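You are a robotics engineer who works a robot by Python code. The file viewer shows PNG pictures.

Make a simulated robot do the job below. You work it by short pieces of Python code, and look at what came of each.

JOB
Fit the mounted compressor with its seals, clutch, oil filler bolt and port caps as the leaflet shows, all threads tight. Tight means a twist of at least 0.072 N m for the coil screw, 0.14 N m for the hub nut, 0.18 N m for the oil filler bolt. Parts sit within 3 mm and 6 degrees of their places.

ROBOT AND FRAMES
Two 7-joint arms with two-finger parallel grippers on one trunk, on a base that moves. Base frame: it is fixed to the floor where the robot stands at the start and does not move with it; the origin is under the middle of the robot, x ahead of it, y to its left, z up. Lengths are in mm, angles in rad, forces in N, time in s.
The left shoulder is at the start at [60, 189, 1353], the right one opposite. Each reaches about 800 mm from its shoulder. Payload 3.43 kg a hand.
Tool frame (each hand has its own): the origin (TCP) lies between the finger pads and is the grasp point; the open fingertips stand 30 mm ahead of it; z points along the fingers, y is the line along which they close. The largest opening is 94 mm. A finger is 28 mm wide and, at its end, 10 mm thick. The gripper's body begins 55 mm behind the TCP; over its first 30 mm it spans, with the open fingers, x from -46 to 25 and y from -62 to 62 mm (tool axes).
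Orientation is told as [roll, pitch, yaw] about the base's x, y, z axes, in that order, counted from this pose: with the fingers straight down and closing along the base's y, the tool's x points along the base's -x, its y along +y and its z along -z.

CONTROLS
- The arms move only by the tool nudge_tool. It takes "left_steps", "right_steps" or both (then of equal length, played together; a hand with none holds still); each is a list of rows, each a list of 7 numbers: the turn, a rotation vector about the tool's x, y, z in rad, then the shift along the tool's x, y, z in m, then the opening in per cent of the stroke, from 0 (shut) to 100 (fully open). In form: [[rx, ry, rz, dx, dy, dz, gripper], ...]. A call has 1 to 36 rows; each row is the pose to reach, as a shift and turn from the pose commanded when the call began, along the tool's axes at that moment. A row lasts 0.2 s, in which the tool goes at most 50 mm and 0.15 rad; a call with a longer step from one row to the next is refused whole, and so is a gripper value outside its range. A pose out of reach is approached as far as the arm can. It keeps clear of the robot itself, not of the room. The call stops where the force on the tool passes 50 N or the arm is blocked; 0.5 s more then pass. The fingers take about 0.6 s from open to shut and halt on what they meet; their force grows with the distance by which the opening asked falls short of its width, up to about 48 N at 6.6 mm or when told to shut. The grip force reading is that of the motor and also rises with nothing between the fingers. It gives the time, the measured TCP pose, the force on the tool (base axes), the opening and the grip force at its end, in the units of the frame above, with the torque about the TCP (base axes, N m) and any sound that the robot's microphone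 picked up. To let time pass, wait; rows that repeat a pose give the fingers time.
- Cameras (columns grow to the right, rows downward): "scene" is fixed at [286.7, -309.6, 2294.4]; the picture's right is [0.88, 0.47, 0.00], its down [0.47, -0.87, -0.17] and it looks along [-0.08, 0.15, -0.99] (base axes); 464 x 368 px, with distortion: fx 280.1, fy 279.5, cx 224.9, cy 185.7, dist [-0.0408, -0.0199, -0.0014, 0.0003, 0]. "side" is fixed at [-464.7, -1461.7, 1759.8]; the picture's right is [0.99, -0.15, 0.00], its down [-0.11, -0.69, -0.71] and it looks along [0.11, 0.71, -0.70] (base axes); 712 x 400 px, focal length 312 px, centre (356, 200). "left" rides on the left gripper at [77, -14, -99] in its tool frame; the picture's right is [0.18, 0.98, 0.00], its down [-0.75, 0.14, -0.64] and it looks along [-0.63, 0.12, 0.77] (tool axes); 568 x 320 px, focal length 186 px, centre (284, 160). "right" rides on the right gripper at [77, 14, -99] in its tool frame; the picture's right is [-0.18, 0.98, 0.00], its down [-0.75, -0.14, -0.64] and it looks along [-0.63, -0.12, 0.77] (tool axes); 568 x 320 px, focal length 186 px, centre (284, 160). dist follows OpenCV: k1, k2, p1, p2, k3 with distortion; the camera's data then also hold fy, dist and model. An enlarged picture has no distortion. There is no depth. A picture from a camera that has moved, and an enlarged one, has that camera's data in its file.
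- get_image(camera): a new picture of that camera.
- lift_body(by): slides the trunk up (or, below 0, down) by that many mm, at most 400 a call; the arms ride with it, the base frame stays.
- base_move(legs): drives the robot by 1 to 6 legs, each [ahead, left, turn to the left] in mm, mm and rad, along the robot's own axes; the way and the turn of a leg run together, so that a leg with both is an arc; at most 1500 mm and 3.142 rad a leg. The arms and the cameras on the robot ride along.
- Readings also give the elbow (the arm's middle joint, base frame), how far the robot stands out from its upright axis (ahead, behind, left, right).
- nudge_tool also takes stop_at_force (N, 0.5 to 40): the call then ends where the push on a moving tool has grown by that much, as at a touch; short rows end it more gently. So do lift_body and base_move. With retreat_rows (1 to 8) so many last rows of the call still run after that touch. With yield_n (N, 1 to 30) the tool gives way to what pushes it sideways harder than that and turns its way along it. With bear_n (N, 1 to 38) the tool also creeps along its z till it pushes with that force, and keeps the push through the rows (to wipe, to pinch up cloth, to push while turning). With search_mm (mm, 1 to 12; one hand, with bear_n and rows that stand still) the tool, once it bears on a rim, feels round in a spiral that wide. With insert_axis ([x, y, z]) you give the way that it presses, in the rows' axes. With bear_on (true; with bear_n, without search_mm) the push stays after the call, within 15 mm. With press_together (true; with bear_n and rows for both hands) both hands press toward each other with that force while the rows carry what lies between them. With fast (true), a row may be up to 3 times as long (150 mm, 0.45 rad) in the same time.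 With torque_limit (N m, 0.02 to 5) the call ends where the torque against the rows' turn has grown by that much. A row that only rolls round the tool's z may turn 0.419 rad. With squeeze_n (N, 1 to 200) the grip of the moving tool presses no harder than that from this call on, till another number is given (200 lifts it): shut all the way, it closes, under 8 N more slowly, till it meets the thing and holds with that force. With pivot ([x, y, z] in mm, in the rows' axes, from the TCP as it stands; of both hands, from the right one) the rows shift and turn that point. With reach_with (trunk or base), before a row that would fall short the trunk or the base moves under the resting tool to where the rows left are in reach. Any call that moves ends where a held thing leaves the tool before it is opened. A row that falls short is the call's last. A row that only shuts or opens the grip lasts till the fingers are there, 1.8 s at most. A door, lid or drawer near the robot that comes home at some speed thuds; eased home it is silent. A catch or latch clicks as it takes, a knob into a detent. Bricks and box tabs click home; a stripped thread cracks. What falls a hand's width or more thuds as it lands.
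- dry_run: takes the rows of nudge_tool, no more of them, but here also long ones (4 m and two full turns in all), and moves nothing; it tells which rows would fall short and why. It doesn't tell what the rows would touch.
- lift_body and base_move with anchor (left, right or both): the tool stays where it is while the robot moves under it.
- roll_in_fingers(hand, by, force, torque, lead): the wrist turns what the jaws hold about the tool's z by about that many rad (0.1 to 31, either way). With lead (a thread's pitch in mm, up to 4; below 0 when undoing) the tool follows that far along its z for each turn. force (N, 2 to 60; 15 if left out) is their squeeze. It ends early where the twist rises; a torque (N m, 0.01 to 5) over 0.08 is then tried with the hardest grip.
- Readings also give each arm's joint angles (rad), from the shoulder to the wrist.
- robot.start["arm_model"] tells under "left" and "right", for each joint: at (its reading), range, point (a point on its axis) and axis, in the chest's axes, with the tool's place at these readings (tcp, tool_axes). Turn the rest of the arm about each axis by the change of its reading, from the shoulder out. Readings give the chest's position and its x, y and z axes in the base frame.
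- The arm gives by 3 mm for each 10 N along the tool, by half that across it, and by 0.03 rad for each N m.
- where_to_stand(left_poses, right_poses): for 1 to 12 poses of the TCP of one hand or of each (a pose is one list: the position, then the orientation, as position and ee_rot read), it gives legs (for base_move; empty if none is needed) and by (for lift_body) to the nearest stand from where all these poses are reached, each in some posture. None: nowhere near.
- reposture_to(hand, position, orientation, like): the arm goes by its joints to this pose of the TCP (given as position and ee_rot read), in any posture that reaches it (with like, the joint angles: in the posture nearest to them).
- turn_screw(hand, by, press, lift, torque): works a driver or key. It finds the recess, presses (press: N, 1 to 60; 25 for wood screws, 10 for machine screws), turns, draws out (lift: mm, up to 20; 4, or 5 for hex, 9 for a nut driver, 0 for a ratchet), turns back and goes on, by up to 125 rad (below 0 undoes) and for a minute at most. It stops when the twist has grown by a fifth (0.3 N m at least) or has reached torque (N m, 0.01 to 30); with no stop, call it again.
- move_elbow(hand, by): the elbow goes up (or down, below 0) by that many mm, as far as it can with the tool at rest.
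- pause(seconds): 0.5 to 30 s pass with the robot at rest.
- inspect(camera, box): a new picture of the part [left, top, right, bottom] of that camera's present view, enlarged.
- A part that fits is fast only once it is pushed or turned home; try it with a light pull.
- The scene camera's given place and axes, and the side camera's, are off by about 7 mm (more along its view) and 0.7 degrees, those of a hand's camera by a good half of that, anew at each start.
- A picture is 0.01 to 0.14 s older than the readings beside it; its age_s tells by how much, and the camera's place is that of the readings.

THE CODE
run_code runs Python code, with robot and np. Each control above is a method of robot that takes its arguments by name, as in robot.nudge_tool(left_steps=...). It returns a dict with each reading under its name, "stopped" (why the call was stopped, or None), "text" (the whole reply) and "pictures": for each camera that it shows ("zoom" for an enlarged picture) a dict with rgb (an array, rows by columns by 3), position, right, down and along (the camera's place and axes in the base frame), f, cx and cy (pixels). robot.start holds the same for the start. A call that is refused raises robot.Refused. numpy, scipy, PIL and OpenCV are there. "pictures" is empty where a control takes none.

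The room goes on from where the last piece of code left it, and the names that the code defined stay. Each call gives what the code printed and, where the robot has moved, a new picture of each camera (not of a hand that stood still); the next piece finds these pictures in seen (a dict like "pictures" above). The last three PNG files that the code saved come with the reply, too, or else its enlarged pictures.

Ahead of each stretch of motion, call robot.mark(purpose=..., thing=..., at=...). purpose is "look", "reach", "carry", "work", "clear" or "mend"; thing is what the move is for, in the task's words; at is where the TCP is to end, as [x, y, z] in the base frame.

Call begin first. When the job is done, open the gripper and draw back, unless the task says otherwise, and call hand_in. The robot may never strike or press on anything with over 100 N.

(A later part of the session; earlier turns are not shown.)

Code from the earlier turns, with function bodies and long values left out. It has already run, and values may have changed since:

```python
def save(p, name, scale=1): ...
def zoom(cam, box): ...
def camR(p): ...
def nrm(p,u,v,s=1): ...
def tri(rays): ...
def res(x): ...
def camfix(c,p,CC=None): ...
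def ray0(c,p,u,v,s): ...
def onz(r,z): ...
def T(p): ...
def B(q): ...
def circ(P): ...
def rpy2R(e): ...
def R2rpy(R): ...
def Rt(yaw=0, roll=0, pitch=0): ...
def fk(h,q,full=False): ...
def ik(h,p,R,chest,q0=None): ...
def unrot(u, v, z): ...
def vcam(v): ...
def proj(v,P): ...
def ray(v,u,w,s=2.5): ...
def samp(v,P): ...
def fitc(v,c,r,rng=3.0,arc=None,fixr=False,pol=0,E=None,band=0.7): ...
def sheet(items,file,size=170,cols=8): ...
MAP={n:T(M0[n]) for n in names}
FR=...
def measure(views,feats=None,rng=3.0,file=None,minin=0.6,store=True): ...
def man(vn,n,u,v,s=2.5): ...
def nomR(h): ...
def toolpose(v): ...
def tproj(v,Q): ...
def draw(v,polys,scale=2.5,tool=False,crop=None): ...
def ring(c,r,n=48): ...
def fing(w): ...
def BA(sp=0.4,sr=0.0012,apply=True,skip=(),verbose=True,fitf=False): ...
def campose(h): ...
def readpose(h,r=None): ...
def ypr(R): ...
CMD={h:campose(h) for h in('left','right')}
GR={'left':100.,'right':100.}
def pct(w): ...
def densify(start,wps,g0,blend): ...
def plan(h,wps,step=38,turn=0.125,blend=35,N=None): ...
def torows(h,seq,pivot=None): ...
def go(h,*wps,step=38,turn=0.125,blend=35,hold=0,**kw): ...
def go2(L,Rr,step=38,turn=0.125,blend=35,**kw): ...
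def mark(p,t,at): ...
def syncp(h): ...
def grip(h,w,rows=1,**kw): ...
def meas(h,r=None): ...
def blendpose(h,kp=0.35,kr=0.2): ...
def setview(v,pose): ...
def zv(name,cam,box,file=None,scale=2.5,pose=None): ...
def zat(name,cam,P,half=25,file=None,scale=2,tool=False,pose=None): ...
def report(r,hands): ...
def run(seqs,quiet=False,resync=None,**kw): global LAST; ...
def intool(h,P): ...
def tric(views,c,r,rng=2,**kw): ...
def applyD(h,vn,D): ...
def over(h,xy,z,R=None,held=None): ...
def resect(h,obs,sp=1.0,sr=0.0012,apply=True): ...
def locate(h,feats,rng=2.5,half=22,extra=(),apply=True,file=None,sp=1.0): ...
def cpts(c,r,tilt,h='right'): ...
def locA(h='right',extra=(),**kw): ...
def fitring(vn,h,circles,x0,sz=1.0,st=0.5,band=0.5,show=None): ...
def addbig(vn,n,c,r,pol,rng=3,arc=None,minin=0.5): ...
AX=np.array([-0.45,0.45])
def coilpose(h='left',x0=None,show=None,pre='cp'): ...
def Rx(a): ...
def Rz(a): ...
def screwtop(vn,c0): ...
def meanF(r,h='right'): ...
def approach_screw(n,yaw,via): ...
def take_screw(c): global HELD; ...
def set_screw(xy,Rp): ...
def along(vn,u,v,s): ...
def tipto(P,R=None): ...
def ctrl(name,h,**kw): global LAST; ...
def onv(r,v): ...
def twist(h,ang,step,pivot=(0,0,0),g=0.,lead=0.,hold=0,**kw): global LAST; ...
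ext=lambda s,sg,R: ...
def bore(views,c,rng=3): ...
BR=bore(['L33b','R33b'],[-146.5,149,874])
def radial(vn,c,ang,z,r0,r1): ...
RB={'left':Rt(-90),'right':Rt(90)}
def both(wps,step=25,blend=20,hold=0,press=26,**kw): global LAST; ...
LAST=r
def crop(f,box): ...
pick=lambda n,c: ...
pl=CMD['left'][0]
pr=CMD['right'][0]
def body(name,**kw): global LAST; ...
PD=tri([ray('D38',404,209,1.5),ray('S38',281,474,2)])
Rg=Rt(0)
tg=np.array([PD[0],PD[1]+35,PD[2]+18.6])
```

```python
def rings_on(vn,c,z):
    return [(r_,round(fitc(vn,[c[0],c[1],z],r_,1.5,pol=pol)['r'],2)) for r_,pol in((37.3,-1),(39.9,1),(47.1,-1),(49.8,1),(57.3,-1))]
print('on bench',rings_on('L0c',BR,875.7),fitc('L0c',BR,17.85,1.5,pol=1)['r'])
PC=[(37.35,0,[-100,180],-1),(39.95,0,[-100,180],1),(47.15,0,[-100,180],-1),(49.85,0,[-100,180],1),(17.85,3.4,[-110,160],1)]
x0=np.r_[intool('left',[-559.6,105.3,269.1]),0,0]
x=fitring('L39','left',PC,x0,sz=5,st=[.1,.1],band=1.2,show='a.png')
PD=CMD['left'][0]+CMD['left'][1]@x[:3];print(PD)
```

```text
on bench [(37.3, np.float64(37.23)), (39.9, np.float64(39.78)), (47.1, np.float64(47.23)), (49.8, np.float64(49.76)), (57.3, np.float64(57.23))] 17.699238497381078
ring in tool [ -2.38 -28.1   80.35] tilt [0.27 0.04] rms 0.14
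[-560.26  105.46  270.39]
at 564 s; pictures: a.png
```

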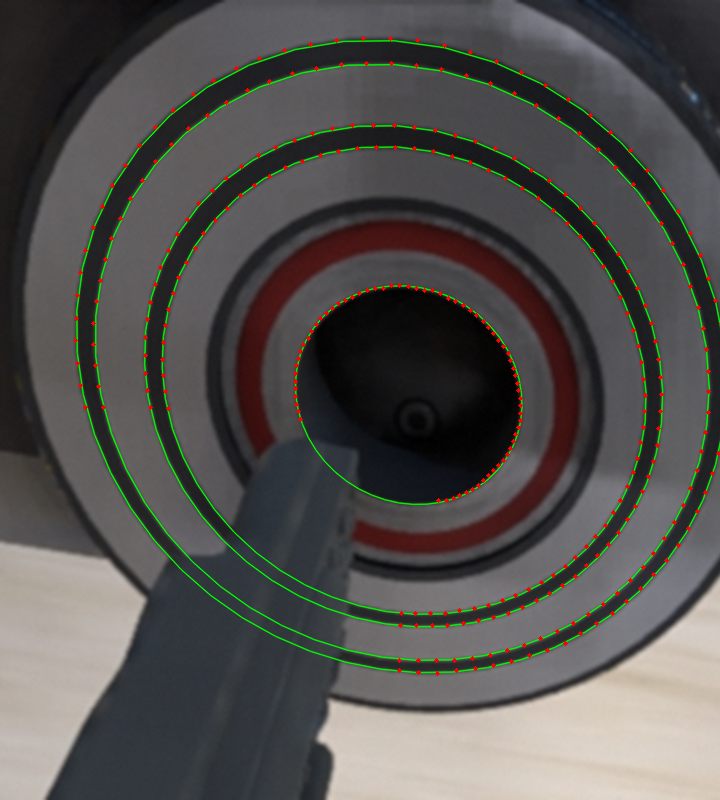

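```python
tg=np.array([PD[0],PD[1]+35.1,PD[2]-3.4-8+30])
mark('mend','pulley',tg)
r=go('left',(tg+[0,0,35],Rg),(tg+[0,0,14],),step=15,blend=8,quiet=True)
r=go('left',(tg,),step=4,stop_at_force=5)
if not r['stopped']:
    r=grip('left',0,squeeze_n=200)
    PC2=[(37.35,0,[-160,50],-1),(39.95,0,[-160,50],1),(47.15,0,[-160,50],-1),(49.85,0,[-160,50],1),(17.85,3.4,[-140,0],1)]
    def pulpose(x0=None,show=None):
        zat('pp','left',[0,-35,18.6],75,tool=True);return fitring('pp','left',PC2,[0,-35.1,18.6,0,0] if x0 is None else x0,sz=3,st=[.1,.1],band=1.2,show=show)
    xp=pulpose()
    r=go('left',(tg+[0,0,12],),step=8,hold=4)
    xp=pulpose(xp,'a.png')
```

```text
left at [-559.94  141.24  288.21] [0.25 0.11 0.03] | -cmd [ 0.32  0.67 -0.78] | F [ 0.26 -0.66  0.4 ] Tq [-0.003, -0.032, -0.02] w 59.5 g 0.2
left at [-559.25  141.08  288.05] [-0.17  0.12  0.21] | -cmd [ 1.01  0.52 -0.94] | F [-1.04  0.11  2.5 ] Tq [0.009, -0.004, 0.02] w 47.9 g 48.1
ring in tool [ -0.08 -35.7   17.39] tilt [-0.6   0.29] rms 0.124
left at [-559.22  141.16  297.49] [0.33 0.19 0.26] | -cmd [ 1.04  0.6  -3.5 ] | F [-0.12 -0.28 -7.3 ] Tq [0.295, 0.005, -0.01] w 47.9 g 48.3
ring in tool [ -0.06 -35.7   17.32] tilt [-0.71  0.3 ] rms 0.13
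at 576 s; pictures: scene, left, side, a.png
```

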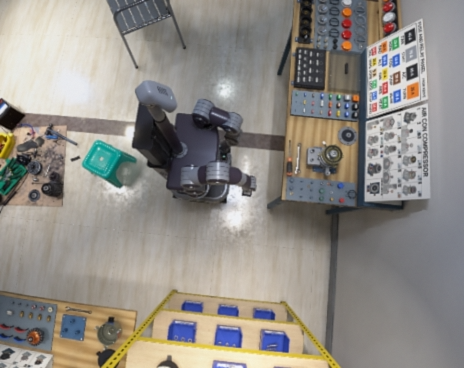

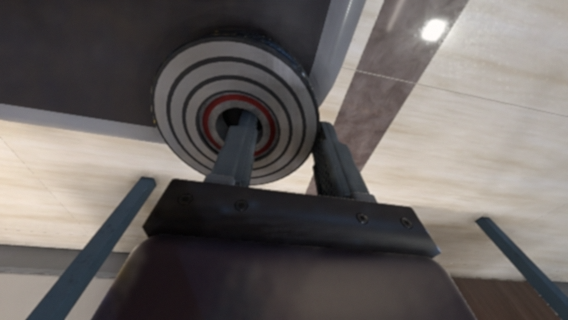

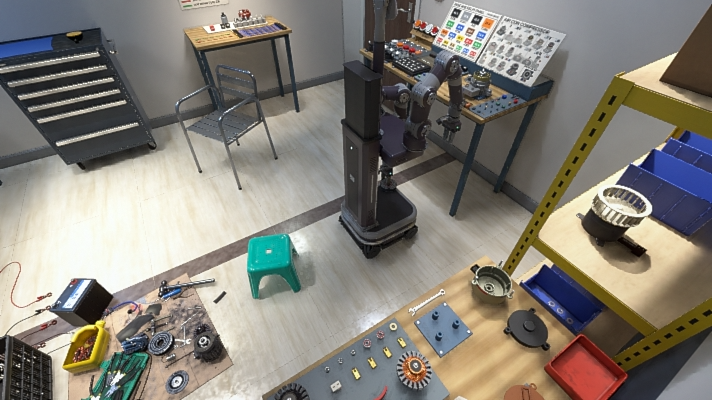

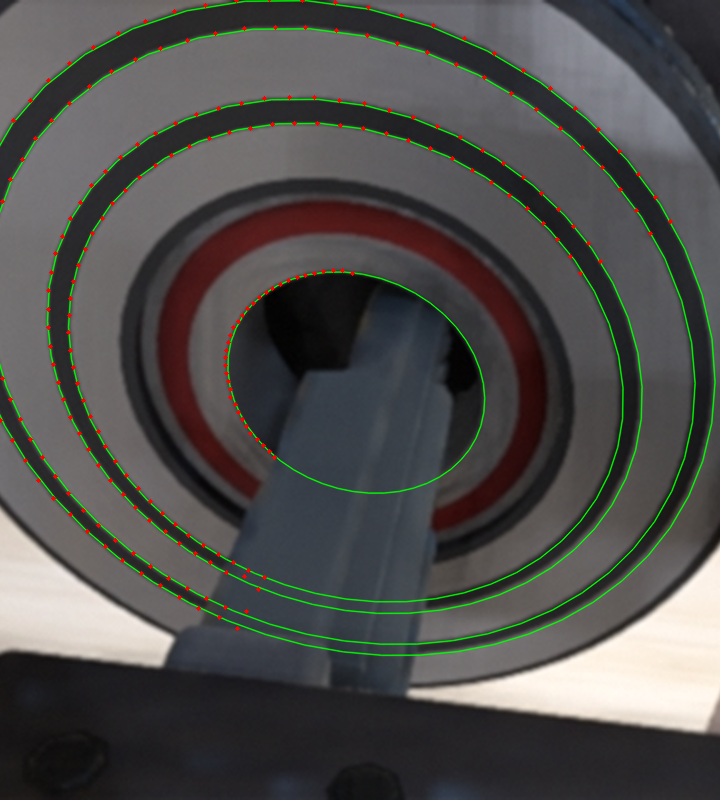

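```python
p=CMD['left'][0]
mark('mend','pulley',[-120,170,1100])
r=go('left',([p[0],p[1],400],),([-460,165,520],),([-420,170,700],),step=30)
xp=pulpose(xp)
r=body('lift_body',by=400)
r=body('base_move',legs=[[301,0,0.003]])
xp=pulpose(xp)
locate('right',['shim2','cu','hub','oil','pS','pD','wash'],rng=4,sp=2);locate('left',['hub','pS','pD'],rng=4,sp=2)
```

```text
left at [-419.02  172.01  696.48] [0.33 0.24 0.22] | -cmd [ 0.98  2.01 -3.52] | F [ 0.33 -0.25 -8.  ] Tq [0.299, 0.014, 0.03] w 47.8 g 48.3
ring in tool [ -0.26 -35.91  17.92] tilt [-0.44  0.06] rms 0.172
left at [-418.45  171.43 1096.56] [0.33 0.16 0.21] | -cmd [-0.12 -0.06  0.11] | F [ 0.13  0.05 -7.4 ] Tq [0.292, -0.004, 0.0] w 47.8 g 47.9
right at [-400.15 -186.56 1180.2 ] [ 0.05  0.4  -0.01] | -cmd [-0.05  0.02  0.05] | F [ 0.47 -0.42 -0.2 ] Tq [0.0, 0.0, 0.01] w 30.1 g 0.1
chest [-723.26  -17.82 1347.6 ] [-92.4, -37.3, 0.39] 587.9
left at [-117.07  170.62 1094.27] [0.46 0.24 0.35] | -cmd [-0.2   0.31 -1.16] | F [ 0.58  0.08 -6.9 ] Tq [0.29, 0.018, 0.01] w 47.8 g 48.4
right at [ -97.93 -187.69 1179.93] [-0.03  0.38  0.12] | -cmd [-0.1  -0.01  0.01] | F [-0.4 -0.7 -0.2] Tq [-0.02, -0.046, -0.01] w 30.1 g 0.1
chest [-421.15  -19.38 1347.4 ] [182.9, 79.0, 0.399] 600.7
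ring in tool [ -0.21 -35.88  17.79] tilt [-0.56  0.13] rms 0.154
['_shim2', '_cu', '_hub', '_oil', '_pS', '_pD', '_wash'] resect [-0.43 -0.41  0.51] [ 0.02 -0.05  0.01] n 7 res 0.7 -> [ -98.26 -188.09 1180.43]
['_pD'] resect [-0.51  2.75 -1.61] [ 0.01  0.   -0.  ] n 1 res 0.1 -> [-117.38  173.06 1093.82]
at 609 s; pictures: scene, right, left, side, 952_zoom.png, 954_zoom.png, 956_zoom.png
```

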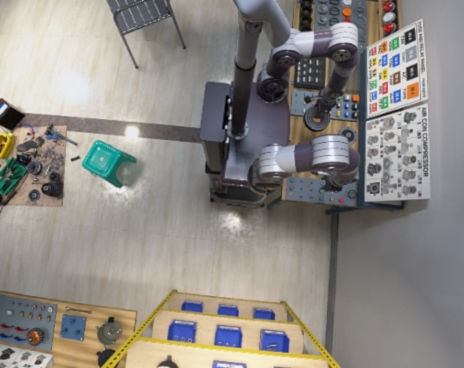

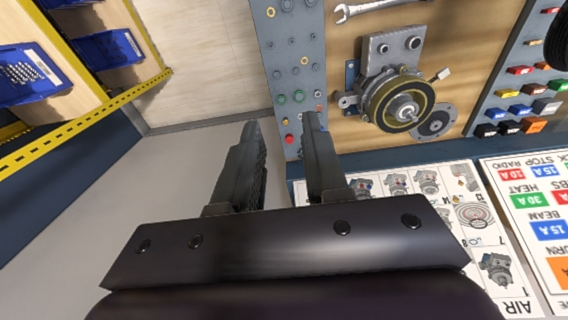

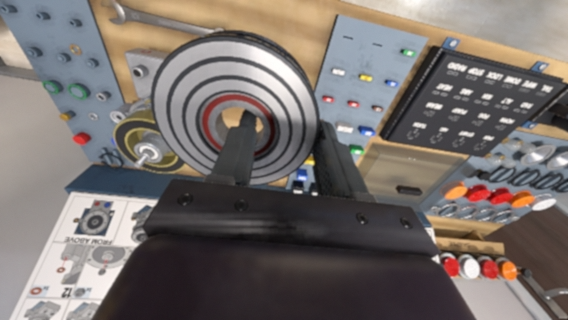

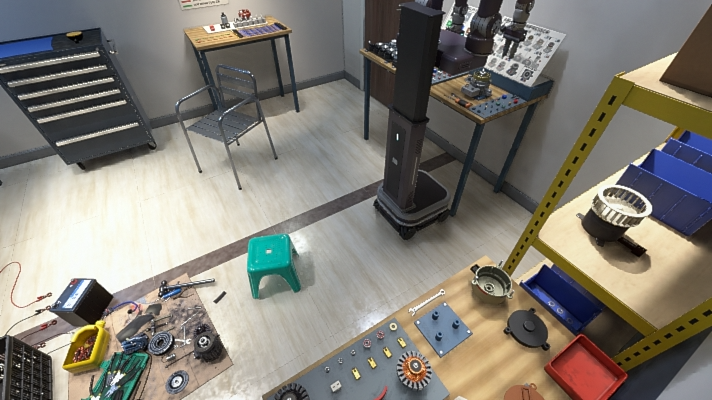

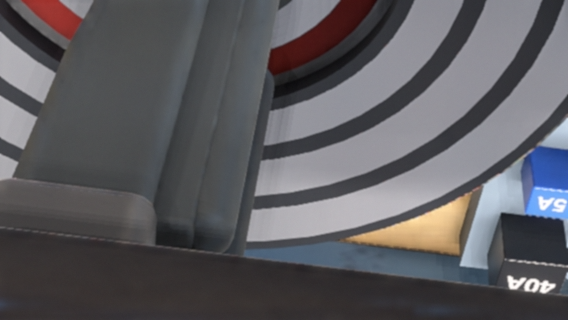

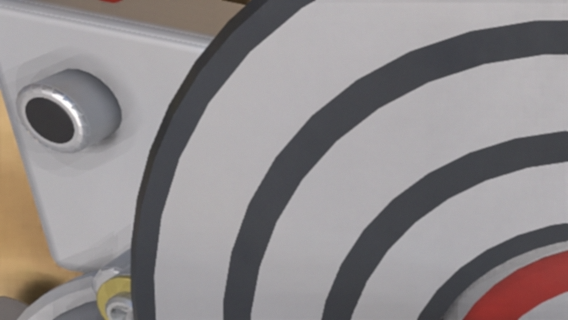

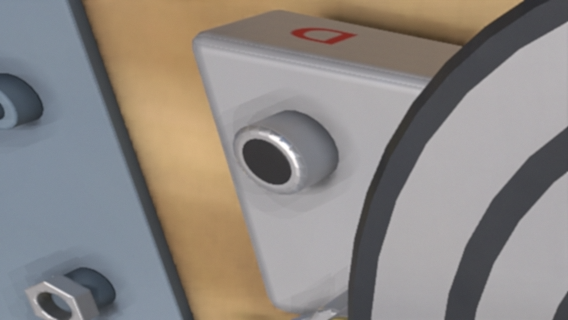

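```python
CMD['left']=(CMD['left'][0]+[0,-1.2,0.7],CMD['left'][1])
Rl=Rt(0,0.3)
mark('mend','pulley',[-25,178,893.3])
r=go('left',([-25,180,1040],Rl),([-25,178,903],),step=30,blend=30)
r=go('left',([-25,178,889],),step=2.5,stop_at_force=8.5)
xp=pulpose(xp);PD=CMD['left'][0]+CMD['left'][1]@xp[:3];print(PD)
```

```text
left at [-24.56 175.38 902.91] [ 0.72  0.   -0.1 ] | -cmd [ 0.44 -2.62 -0.09] | F [-0.5  0.1 -7.9] Tq [0.318, 0.006, -0.01] w 47.8 g 48.1
left at [-25.52 175.89 893.11] [ 0.25  0.12 -0.31] | -cmd [-0.52 -2.11  4.11] | F [-1.96  1.27  6.8 ] Tq [0.288, -0.013, -0.02] w 47.8 g 47.8
NOTE stopped in row 8 (left hand): the force on the tool changed by as much as was asked; the commanded pose now lies on the row's line, as far along as the tool got ["stopped in row 8 (left hand): the force on the tool changed by as much as was asked; the commanded pose now lies on the row's line, as far along as the tool got"]
ring in tool [ -0.15 -35.85  17.49] tilt [-0.19  0.03] rms 0.133
[-25.53 140.12 875.44]
at 616 s; pictures: scene, left, side, 964_zoom.png
```

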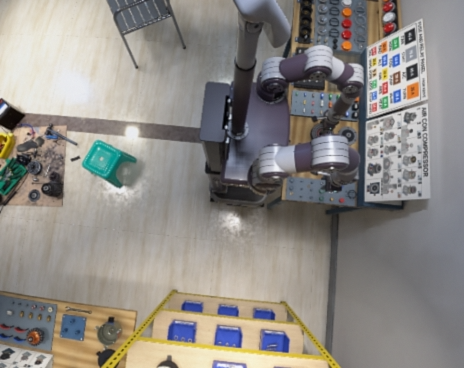

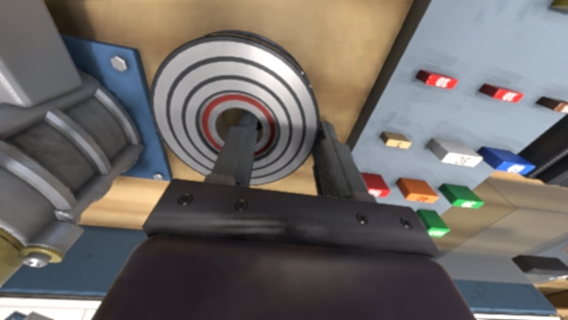

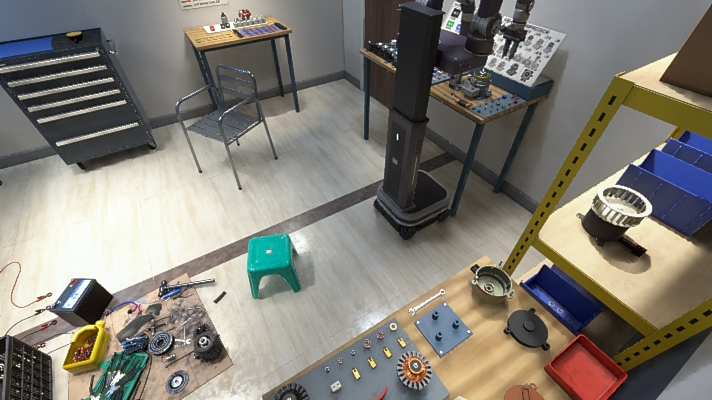

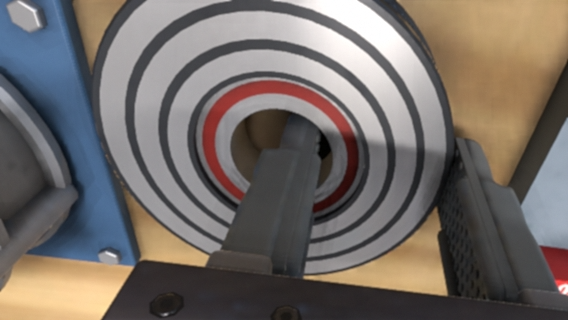

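```python
print(CMD['left'][0], ypr(CMD['left'][1]), GR)
print(CMD['right'][0], ypr(CMD['right'][1]))
print(MAP if 'MAP' in globals() else None)
print(FR if 'FR' in globals() else None)
from PIL import Image
ims=[]
for c in ['scene','left','right']:
    r=robot.get_image(camera=c)
    p=r['pictures'][c]
    Image.fromarray(p['rgb']).resize((p['rgb'].shape[1]*2,p['rgb'].shape[0]*2),Image.LANCZOS).save(c+'_now.png')
```

```text
[-25.45 175.9  893.08] [ 0.24  0.14 -0.3 ] {'left': np.float64(0.0), 'right': np.float64(31.914893617021278), 'x': 0}
[ -98.26 -188.09 1180.43] [-0.02  0.34  0.13]
{'oil': array([ -0.8 , -82.47, 908.48]), 'shaft': array([  -0.25,    0.1 , 1011.02]), 'b1': array([-57.07,   0.75, 948.65]), 'b2': array([ 18.9 ,  53.75, 948.84]), 'b3': array([ 18.64, -52.61, 948.67]), 'pin': array([ 55.85,   0.23, 955.13]), 'pS': array([-86.5 ,  23.86, 924.06]), 'pD': array([-86.65, -23.15, 924.05]), 'bolt1': array([-53.76, -58.18, 860.12]), 'nut': array([ -11.98, -129.15,  870.7 ]), 'cu': array([  26.95, -126.44,  856.65]), 'wash': array([  40.96, -172.81,  856.61]), 'seal': array([  75.88, -177.98,  861.11]), 'obolt': array([  40.49, -209.13,  873.41]), 'blue': array([  85.05, -132.61,  870.47]), 'red': array([  93.64, -209.34,  870.59]), 'oS': array([ -12.13, -169.08,  866.66]), 'oD': array([ -12.02, -209.13,  866.39]), 'felt': array([-171.15, -168.72,  868.81]), 'shim1': array([-166.09, -198.4 ,  856.35]), 'shim2': array([ -79.02, -149.76,  855.87]), 'peg0': array([-171.34, -129.04,  866.13]), 's1': array([-118.06, -129.09,  870.08]), 's2': array([-117.97, -168.87,  870.56]), 's3': array([-117.85, -208.54,  870.  ]), 'matc': array([-195.44, -231.29,  852.78]), 'hub': array([120.51, 150.01, 867.62]), 'ear1': array([-66.46, 151.01, 851.1 ]), 'ear3': array([  8.99,  97.87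, 850.52]), 'coil': array([-10.02, 150.79, 875.57]), 'ring': array([-140.44,   72.29,  858.01]), 'sdhole': array([-196.06,  -90.48,  880.37]), 'sdtip': array([-190.2 ,   98.19,  854.24]), 'pulley': array([-145.88,  148.75,  875.98]), 'clip': array([ 148.63, -172.2 ,  864.43]), 'peg1': array([ -65.22, -128.93,  866.21]), 'peg4': array([  40.81, -129.6 ,  866.27]), 'coilin': array([ -9.98, 150.8 , 875.49]), 'coilO0': array([ 36.26, 150.75, 875.61]), 'coilO1': array([-10.14, 196.99, 875.86]), 'coilO2': array([-56.31, 150.82, 875.53]), 'coilO3': array([ -9.97, 104.48, 875.39]), 'coilI0': array([ 24.64, 150.79, 875.49]), 'coilI1': array([ -9.93, 185.45, 875.41]), 'coilI2': array([-44.6 , 150.8 , 875.45]), 'coilI3': array([-10.01, 116.17, 875.5 ])}
{'oil': (4.5, 1), 'b1': (2.72, 1), 'b2': (2.72, 1), 'b3': (2.72, 1), 'pS': (7.3, 1), 'pD': (4.8, 1), 'cu': (7.9, 0), 'wash': (7.9, -1), 'shim1': (6.85, 0), 'shim2': (6.85, 0), 'ear1': (7.9, 0), 'ear3': (7, 0), 'hub': (13.0, -1), 'felt': (12, -1), 'oS': (12.6, 0), 'oD': (9.9, 0), 'seal': (11.8, 0), 'shaft': (3.0, 0), 'coil': (46.2, 1), 'coilin': (34.55, -1)}
at 620 s; pictures: scene_now.png, left_now.png, right_now.png
```

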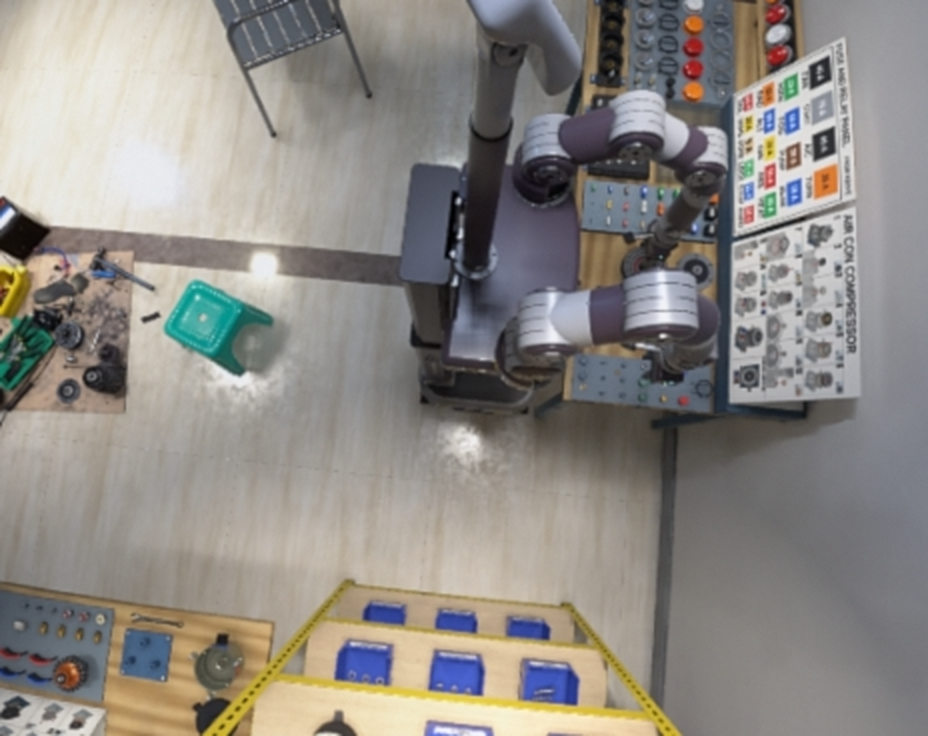

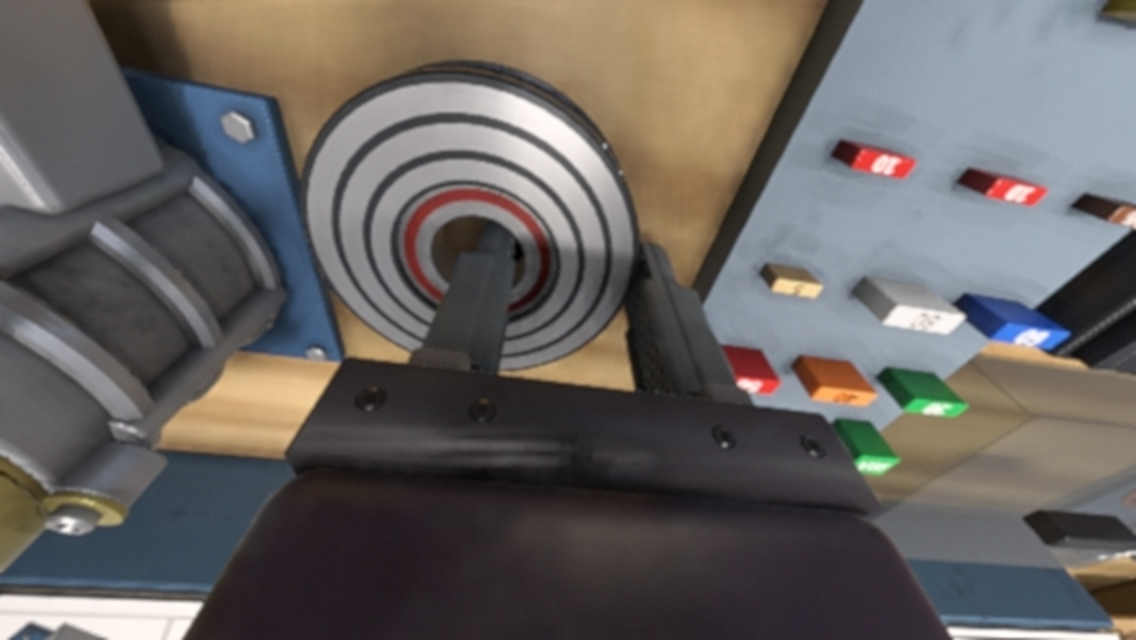

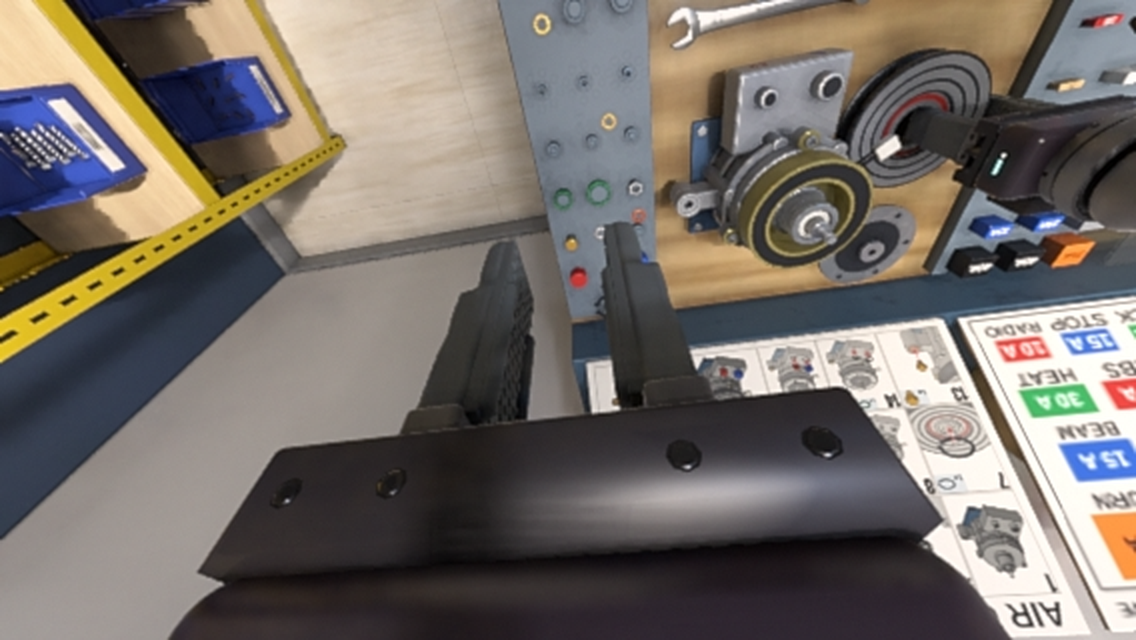

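```python
r=robot.inspect(camera='scene',box=[362,100,432,204])
a=r['pictures']['zoom']['rgb'];print(a.shape)
im=Image.fromarray(a).rotate(90,expand=True);im=im.resize((im.width*2,im.height*2),Image.LANCZOS);im.save('leaf.png')
r=robot.inspect(camera='right',box=[280,155,540,320])
a=r['pictures']['zoom']['rgb'];print(a.shape)
im=Image.fromarray(a).rotate(180,expand=True);im=im.resize((im.width*2,im.height*2),Image.LANCZOS);im.save('leaf2.png')
import os;print([f for f in os.listdir('.') if f.endswith('png')][:200])
```

```text
(374, 464, 3)
(320, 568, 3)
['leaf2.png', 'a1.png', 'leaf.png', 'a.png', 'c.png', 'right_now.png', 'a0.png', 'scene_now.png', 'left_now.png', 'b.png']
at 623 s; pictures: leaf.png, leaf2.png
```

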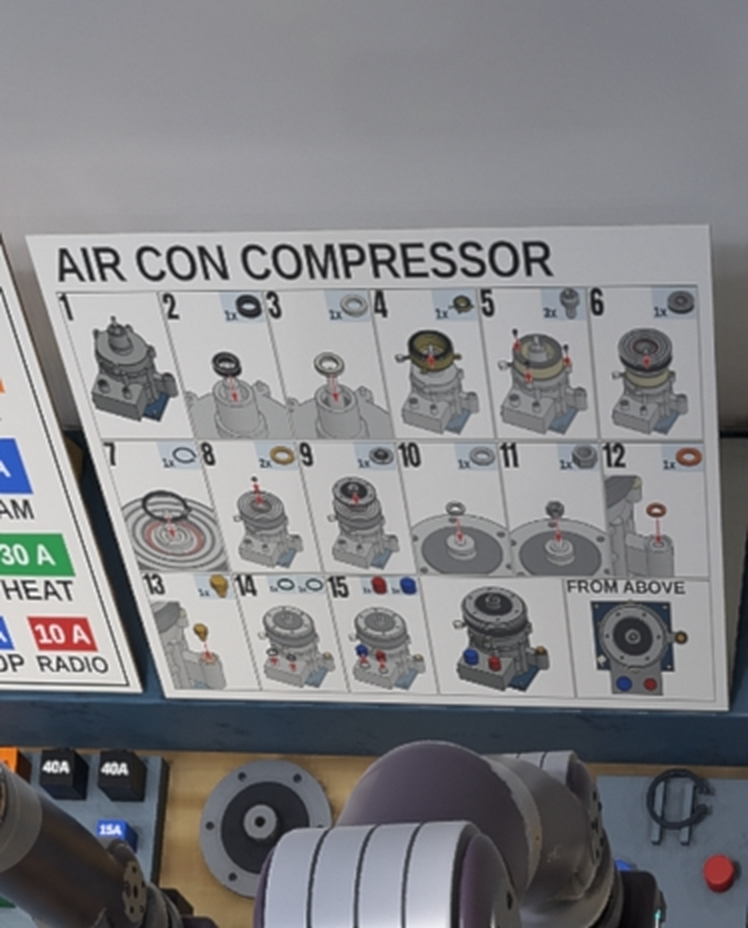

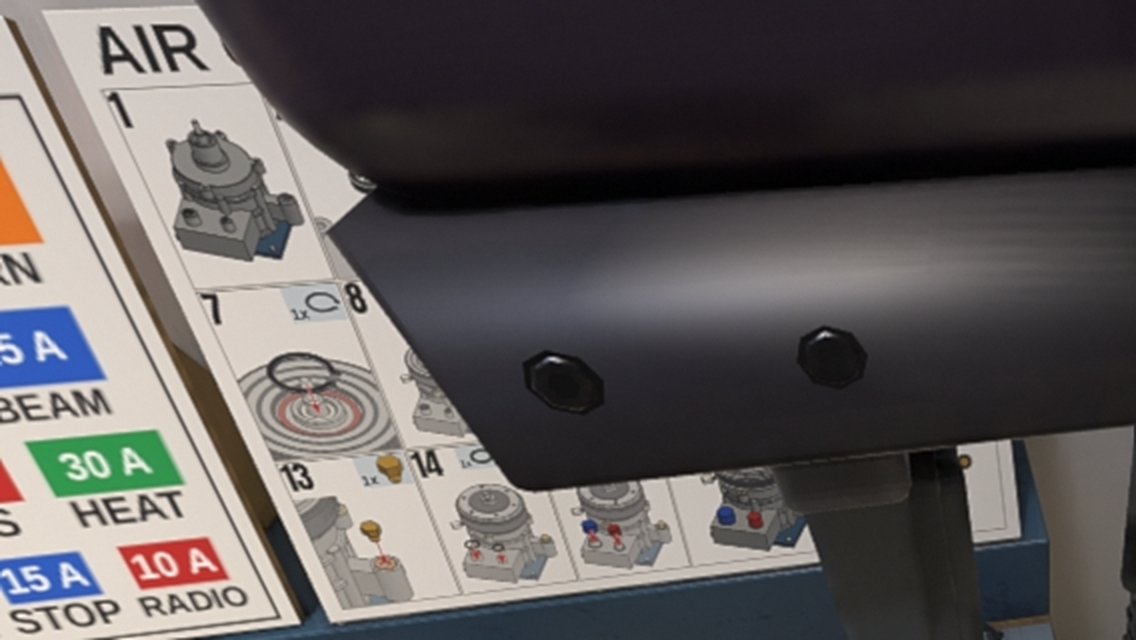

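```python
print(PC2)
x=pulpose(show='a.png')
print(CMD['left'][0]+CMD['left'][1]@x[:3]); print(meas('left')[0],ypr(meas('left')[1]))
```

```text
[(37.35, 0, [-160, 50], -1), (39.95, 0, [-160, 50], 1), (47.15, 0, [-160, 50], -1), (49.85, 0, [-160, 50], 1), (17.85, 3.4, [-140, 0], 1)]
ring in tool [ -0.08 -35.8   17.16] tilt [-0.26  0.09] rms 0.129
[-25.59 140.17 875.77]
[-25.15 175.64 892.63] [ 0.21  0.08 -0.28]
at 627 s; pictures: a.png
```

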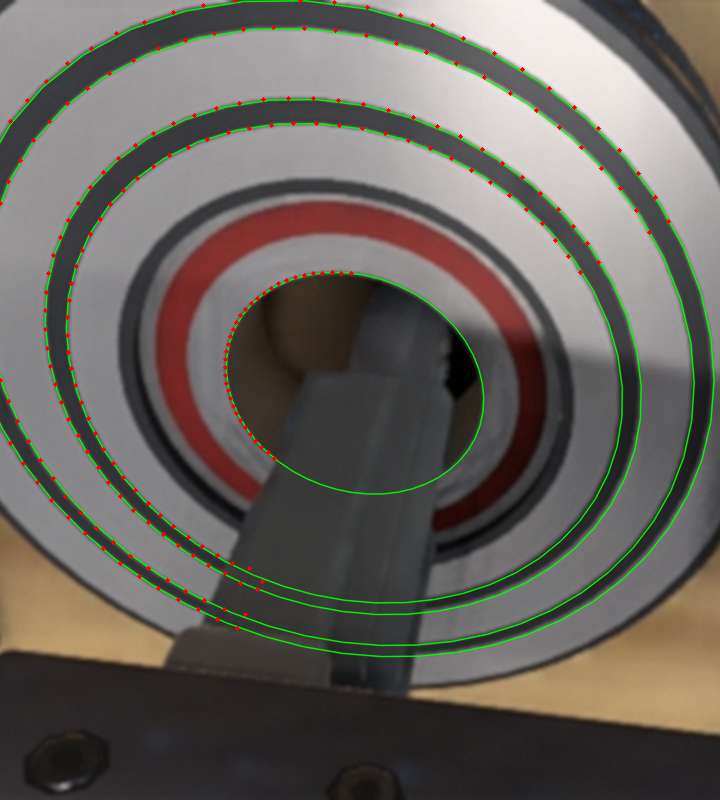

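```python
PD=np.array([-25.59,140.17,875.77])
mark('reach','pulley',[PD[0],PD[1]+42.3,902.5])
grip('left',55,rows=2)
go('left',([-25.45,175.9,905.5],Rt(0),pct(55)),([PD[0],PD[1]+42.3,905.5],Rt(0),pct(55)),step=10,blend=2)
print(meas('left')[0],ypr(meas('left')[1]))
zat('pp','left',[0,-42.3,29.7],75,tool=True)
x=fitring('pp','left',PC2,[0,-42.3,29.7,0,0],sz=3,st=[.1,.1],band=1.2,show='a.png')
print(CMD['left'][0]+CMD['left'][1]@x[:3])
```

```text
left at [-25.43 175.85 892.98] [ 0.32 -0.29 -0.21] | -cmd [ 0.01 -0.05 -0.09] | F [ 0.31  0.74 -0.5 ] Tq [-0.005, 0.013, 0.02] w 54.8 g 0.0
left at [-25.44 182.89 905.49] [ 0.21 -0.32  0.28] | -cmd [ 0.15  0.42 -0.01] | F [-0.47  0.42  0.2 ] Tq [0.016, 0.037, 0.04] w 54.8 g 0.1
[-25.44 182.89 905.49] [ 0.21 -0.32  0.28]
ring in tool [ -0.26 -42.24  30.17] tilt [-0.16  0.49] rms 0.119
[-25.33 140.23 875.33]
at 629 s; pictures: scene, left, side, a.png
```

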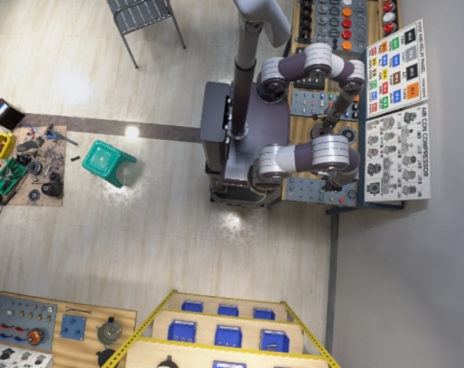

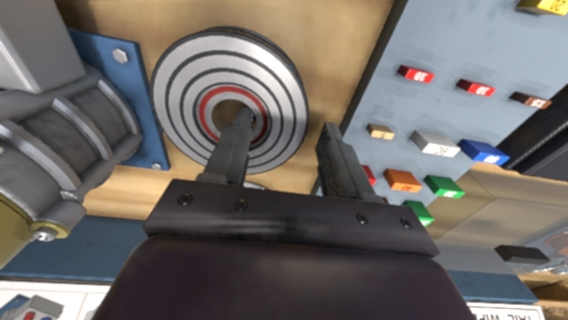

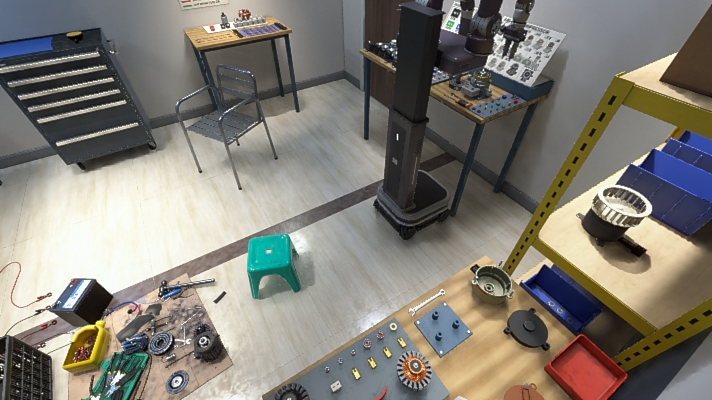

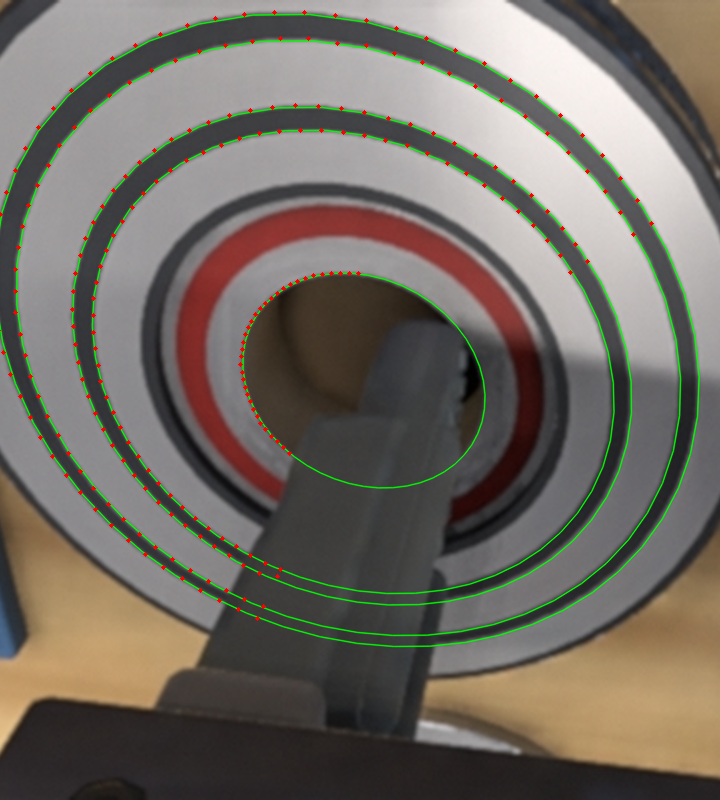

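```python
p=CMD['left'][0].copy();p[0]+=0.2
seq=[(np.r_[p[:2],z],Rt(0),pct(41)) for z in np.linspace(904.6,901.0,7)]
r=run({'left':seq},stop_at_force=2.5,resync=False)
zat('pp','left',[0,-42.3,27],75,tool=True)
x=fitring('pp','left',PC2,[0,-42.3,27,0,0],sz=3,st=[.1,.1],band=1.2,show='a.png')
print(meanF(robot.pause(seconds=0.5),'left'))
```

```text
left at [-24.91 181.91 903.14] [ 0.17 -0.2   0.34] | -cmd [ 0.48 -0.56  2.14] | F [-0.71 -0.13  0.2 ] Tq [0.018, -0.008, -0.02] w 40.7 g 0.1
NOTE stopped in row 7 (left hand): the force on the tool changed by as much as was asked; the commanded pose now lies on the row's line, as far along as the tool got ["stopped in row 7 (left hand): the force on the tool changed by as much as was asked; the commanded pose now lies on the row's line, as far along as the tool got"]
ring in tool [ -0.41 -42.41  27.8 ] tilt [-0.13  0.39] rms 0.116
[-0.12  0.23 -0.03]
at 632 s; pictures: scene, left, side, a.png
```

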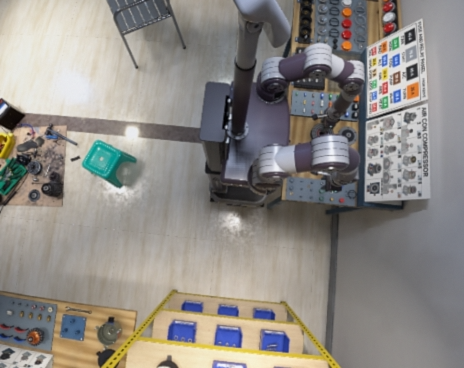

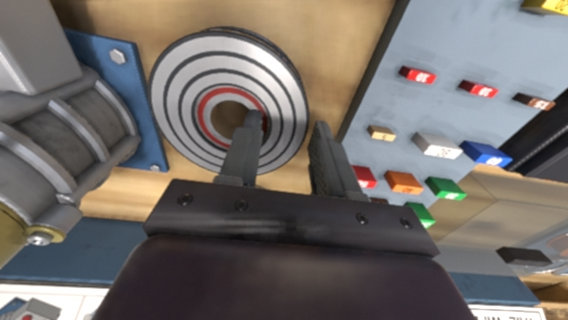

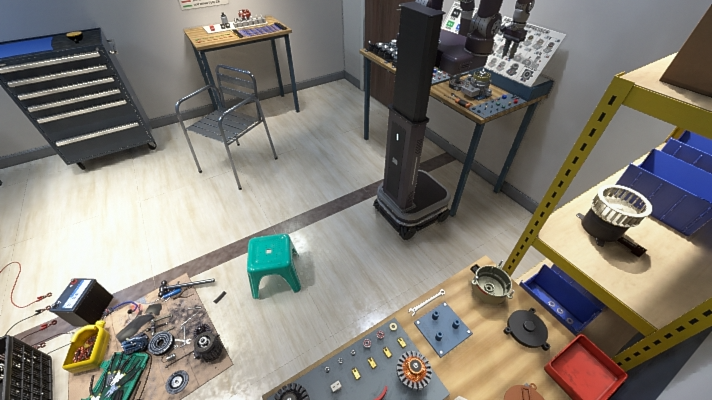

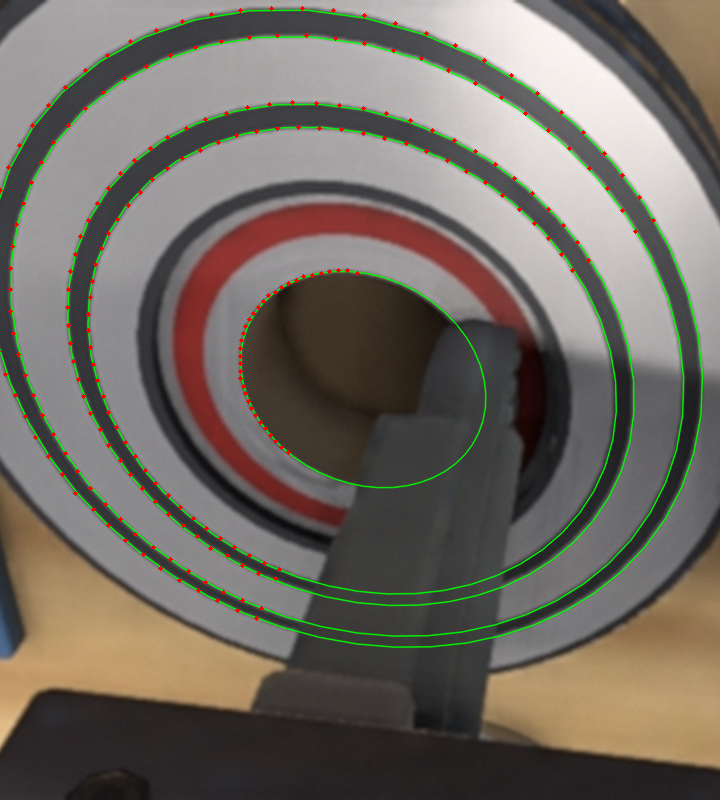

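```python
CMD['left']=(np.r_[p[:2],903.1],Rt(0))
mark('reach','pulley',[p[0],p[1],902.6])
r=run({'left':[(np.r_[p[:2],902.6],Rt(0),pct(41)),(np.r_[p[:2],902.6],Rt(0),0.),(np.r_[p[:2],902.6],Rt(0),0.),(np.r_[p[:2],902.6],Rt(0),0.)]})
def pp2(x0=[0,-42.3,27.3,0,0],show=None):
    zat('pp','left',[0,-42.3,27],75,tool=True);return fitring('pp','left',PC2,x0,sz=3,st=[.1,.1],band=1.2,show=show)
x=pp2(show='a.png')
```

```text
left at [-24.86 181.77 903.16] [ 0.16 -0.12  0.22] | -cmd [ 0.53 -0.7   0.56] | F [-0.43 -0.25  2.7 ] Tq [-0.251, -0.002, -0.03] w 34.1 g 48.0
ring in tool [ -0.16 -42.65  27.92] tilt [0.03 0.44] rms 0.116
at 633 s; pictures: scene, left, side, a.png
```

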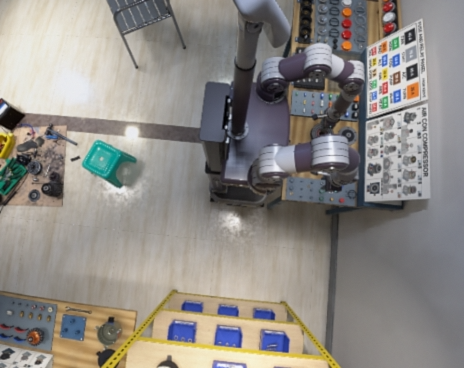

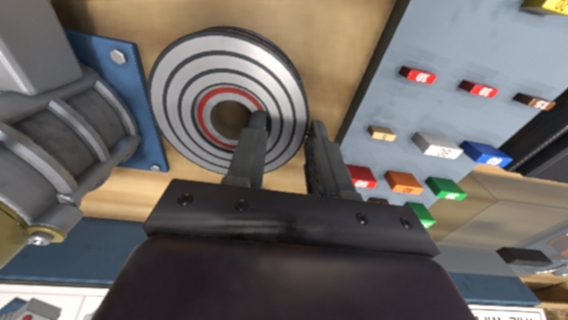

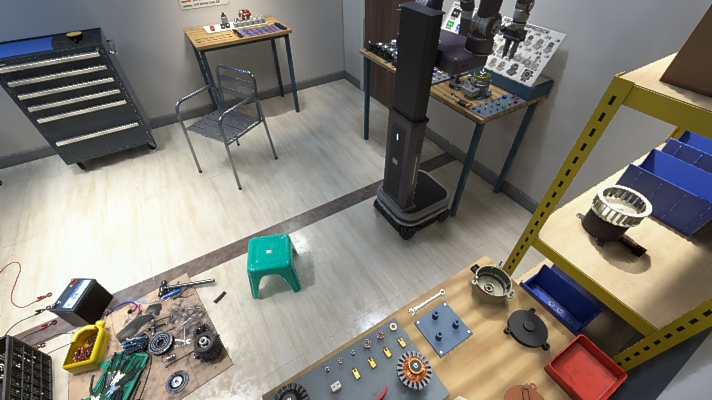

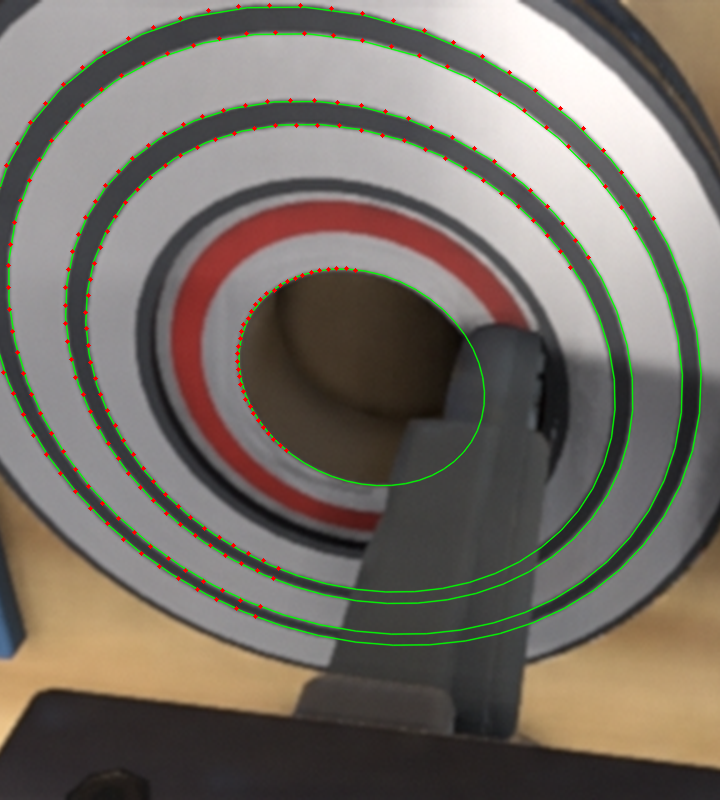

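```python
mark('carry','pulley',[p[0],p[1],914.6])
seq=[(np.r_[p[:2],902.6+d],Rt(0),0.) for d in [0.8,2,3.5,5.5,8,10.5,12,12]]
r=run({'left':seq})
x=pp2(show='a.png')
import time
time.sleep(1.5)
x=pp2(x)
time.sleep(1.5)
x=pp2(x)
print(meanF(robot.pause(seconds=0.5),'left'))
```

```text
left at [-25.18 183.18 914.24] [-0.02 -0.19  0.19] | -cmd [ 0.21  0.71 -0.36] | F [-0.34 -0.29 -8.1 ] Tq [0.358, -0.0, -0.03] w 34.1 g 48.6
ring in tool [ -0.11 -42.63  27.87] tilt [-0.08  0.29] rms 0.121
ring in tool [ -0.13 -42.64  27.94] tilt [-0.02  0.28] rms 0.121
ring in tool [ -0.11 -42.62  27.88] tilt [-0.06  0.28] rms 0.122
[-0.33 -0.02 -7.88]
at 635 s; pictures: scene, left, side, a.png
```

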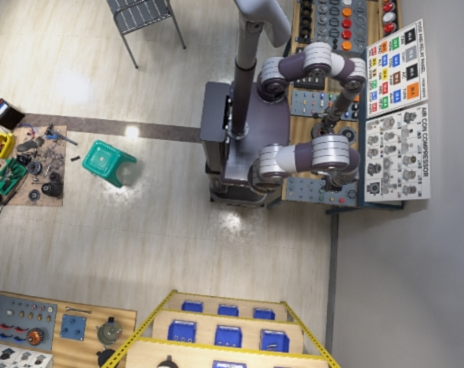

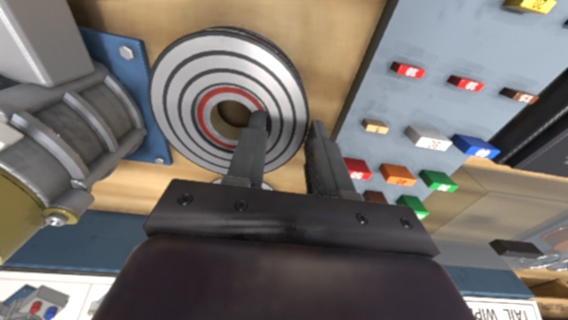

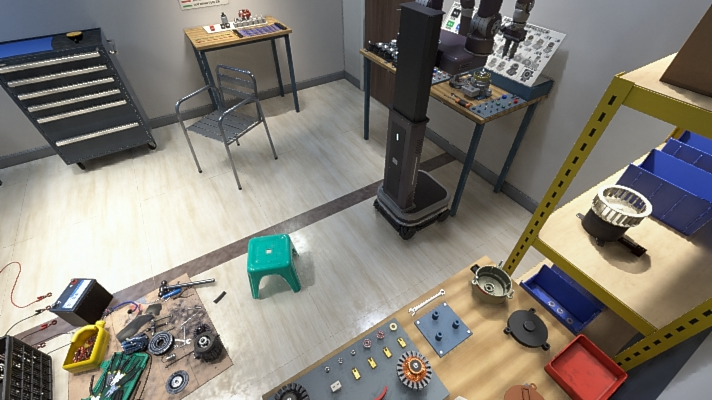

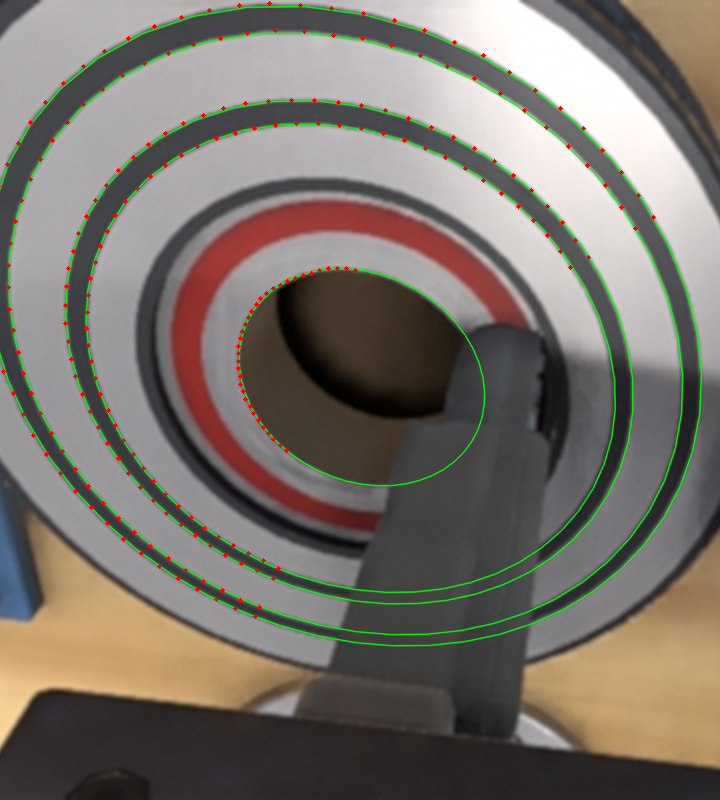

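```python
HELD=np.array([-0.12,-42.63,27.9])
tgt=over('left',AX,1070.,Rt(0))
print(tgt)
mark('carry','pulley',tgt)
s=plan('left',[(np.r_[p[:2],1076.],Rt(0),0.),(np.r_[tgt[:2],1076.],Rt(0),0.)],step=15,blend=30)
# smooth start/stop by re-timing
P=np.array([CMD['left'][0]]+[q[0] for q in plan('left',[(np.r_[p[:2],1078.],Rt(0),0.),(np.r_[tgt[:2],1074.],Rt(0),0.)],step=2,blend=30)])
d=np.r_[0,np.cumsum(np.linalg.norm(np.diff(P,axis=0),axis=1))]
N=24;t=np.linspace(0,1,N+1)[1:];vprof=np.minimum(1,np.minimum(np.arange(1,N+1),np.arange(N,0,-1))/5.);ss=np.cumsum(vprof)/vprof.sum()*d[-1]
seq=[(np.array([np.interp(a,d,P[:,i]) for i in range(3)]),Rt(0),0.) for a in ss]
print(np.array([q[0] for q in seq]).round(1))
r=run({'left':seq})
x=pp2(show='a.png')
```

```text
[  -0.57   43.08 1070.  ]
[[ -25.4  182.5  917.5]
 [ -25.4  182.5  923.4]
 [ -25.4  182.5  932.2]
 [ -25.4  182.5  943.9]
 [ -25.4  182.5  958.6]
 [ -25.4  182.5  973.3]
 [ -25.4  182.5  987.9]
 [ -25.4  182.5 1002.6]
 [ -25.4  182.5 1017.3]
 [ -25.4  182.5 1031.9]
 [ -25.4  182.5 1046.6]
 [ -25.1  180.6 1061.1]
 [ -23.6  172.2 1072.6]
 [ -21.1  158.6 1077. ]
 [ -18.6  144.1 1076.9]
 [ -16.   129.7 1076.5]
 [ -13.4  115.3 1076.1]
 [ -10.9  100.8 1075.7]
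 [  -8.3   86.4 1075.2]
 [  -5.7   71.9 1074.8]
 [  -3.7   60.4 1074.5]
 [  -2.1   51.7 1074.2]
 [  -1.1   46.  1074.1]
 [  -0.6   43.1 1074. ]]
left at [  -0.51   42.13 1073.71] [ 0.2  -0.25  0.29] | -cmd [ 0.06 -0.95 -0.29] | F [-0.11  0.26 -7.1 ] Tq [0.341, -0.015, 0.01] w 33.9 g 48.1
ring in tool [ -0.11 -42.56  28.03] tilt [-0.54  0.25] rms 0.12
at 640 s; pictures: scene, left, side, a.png
```

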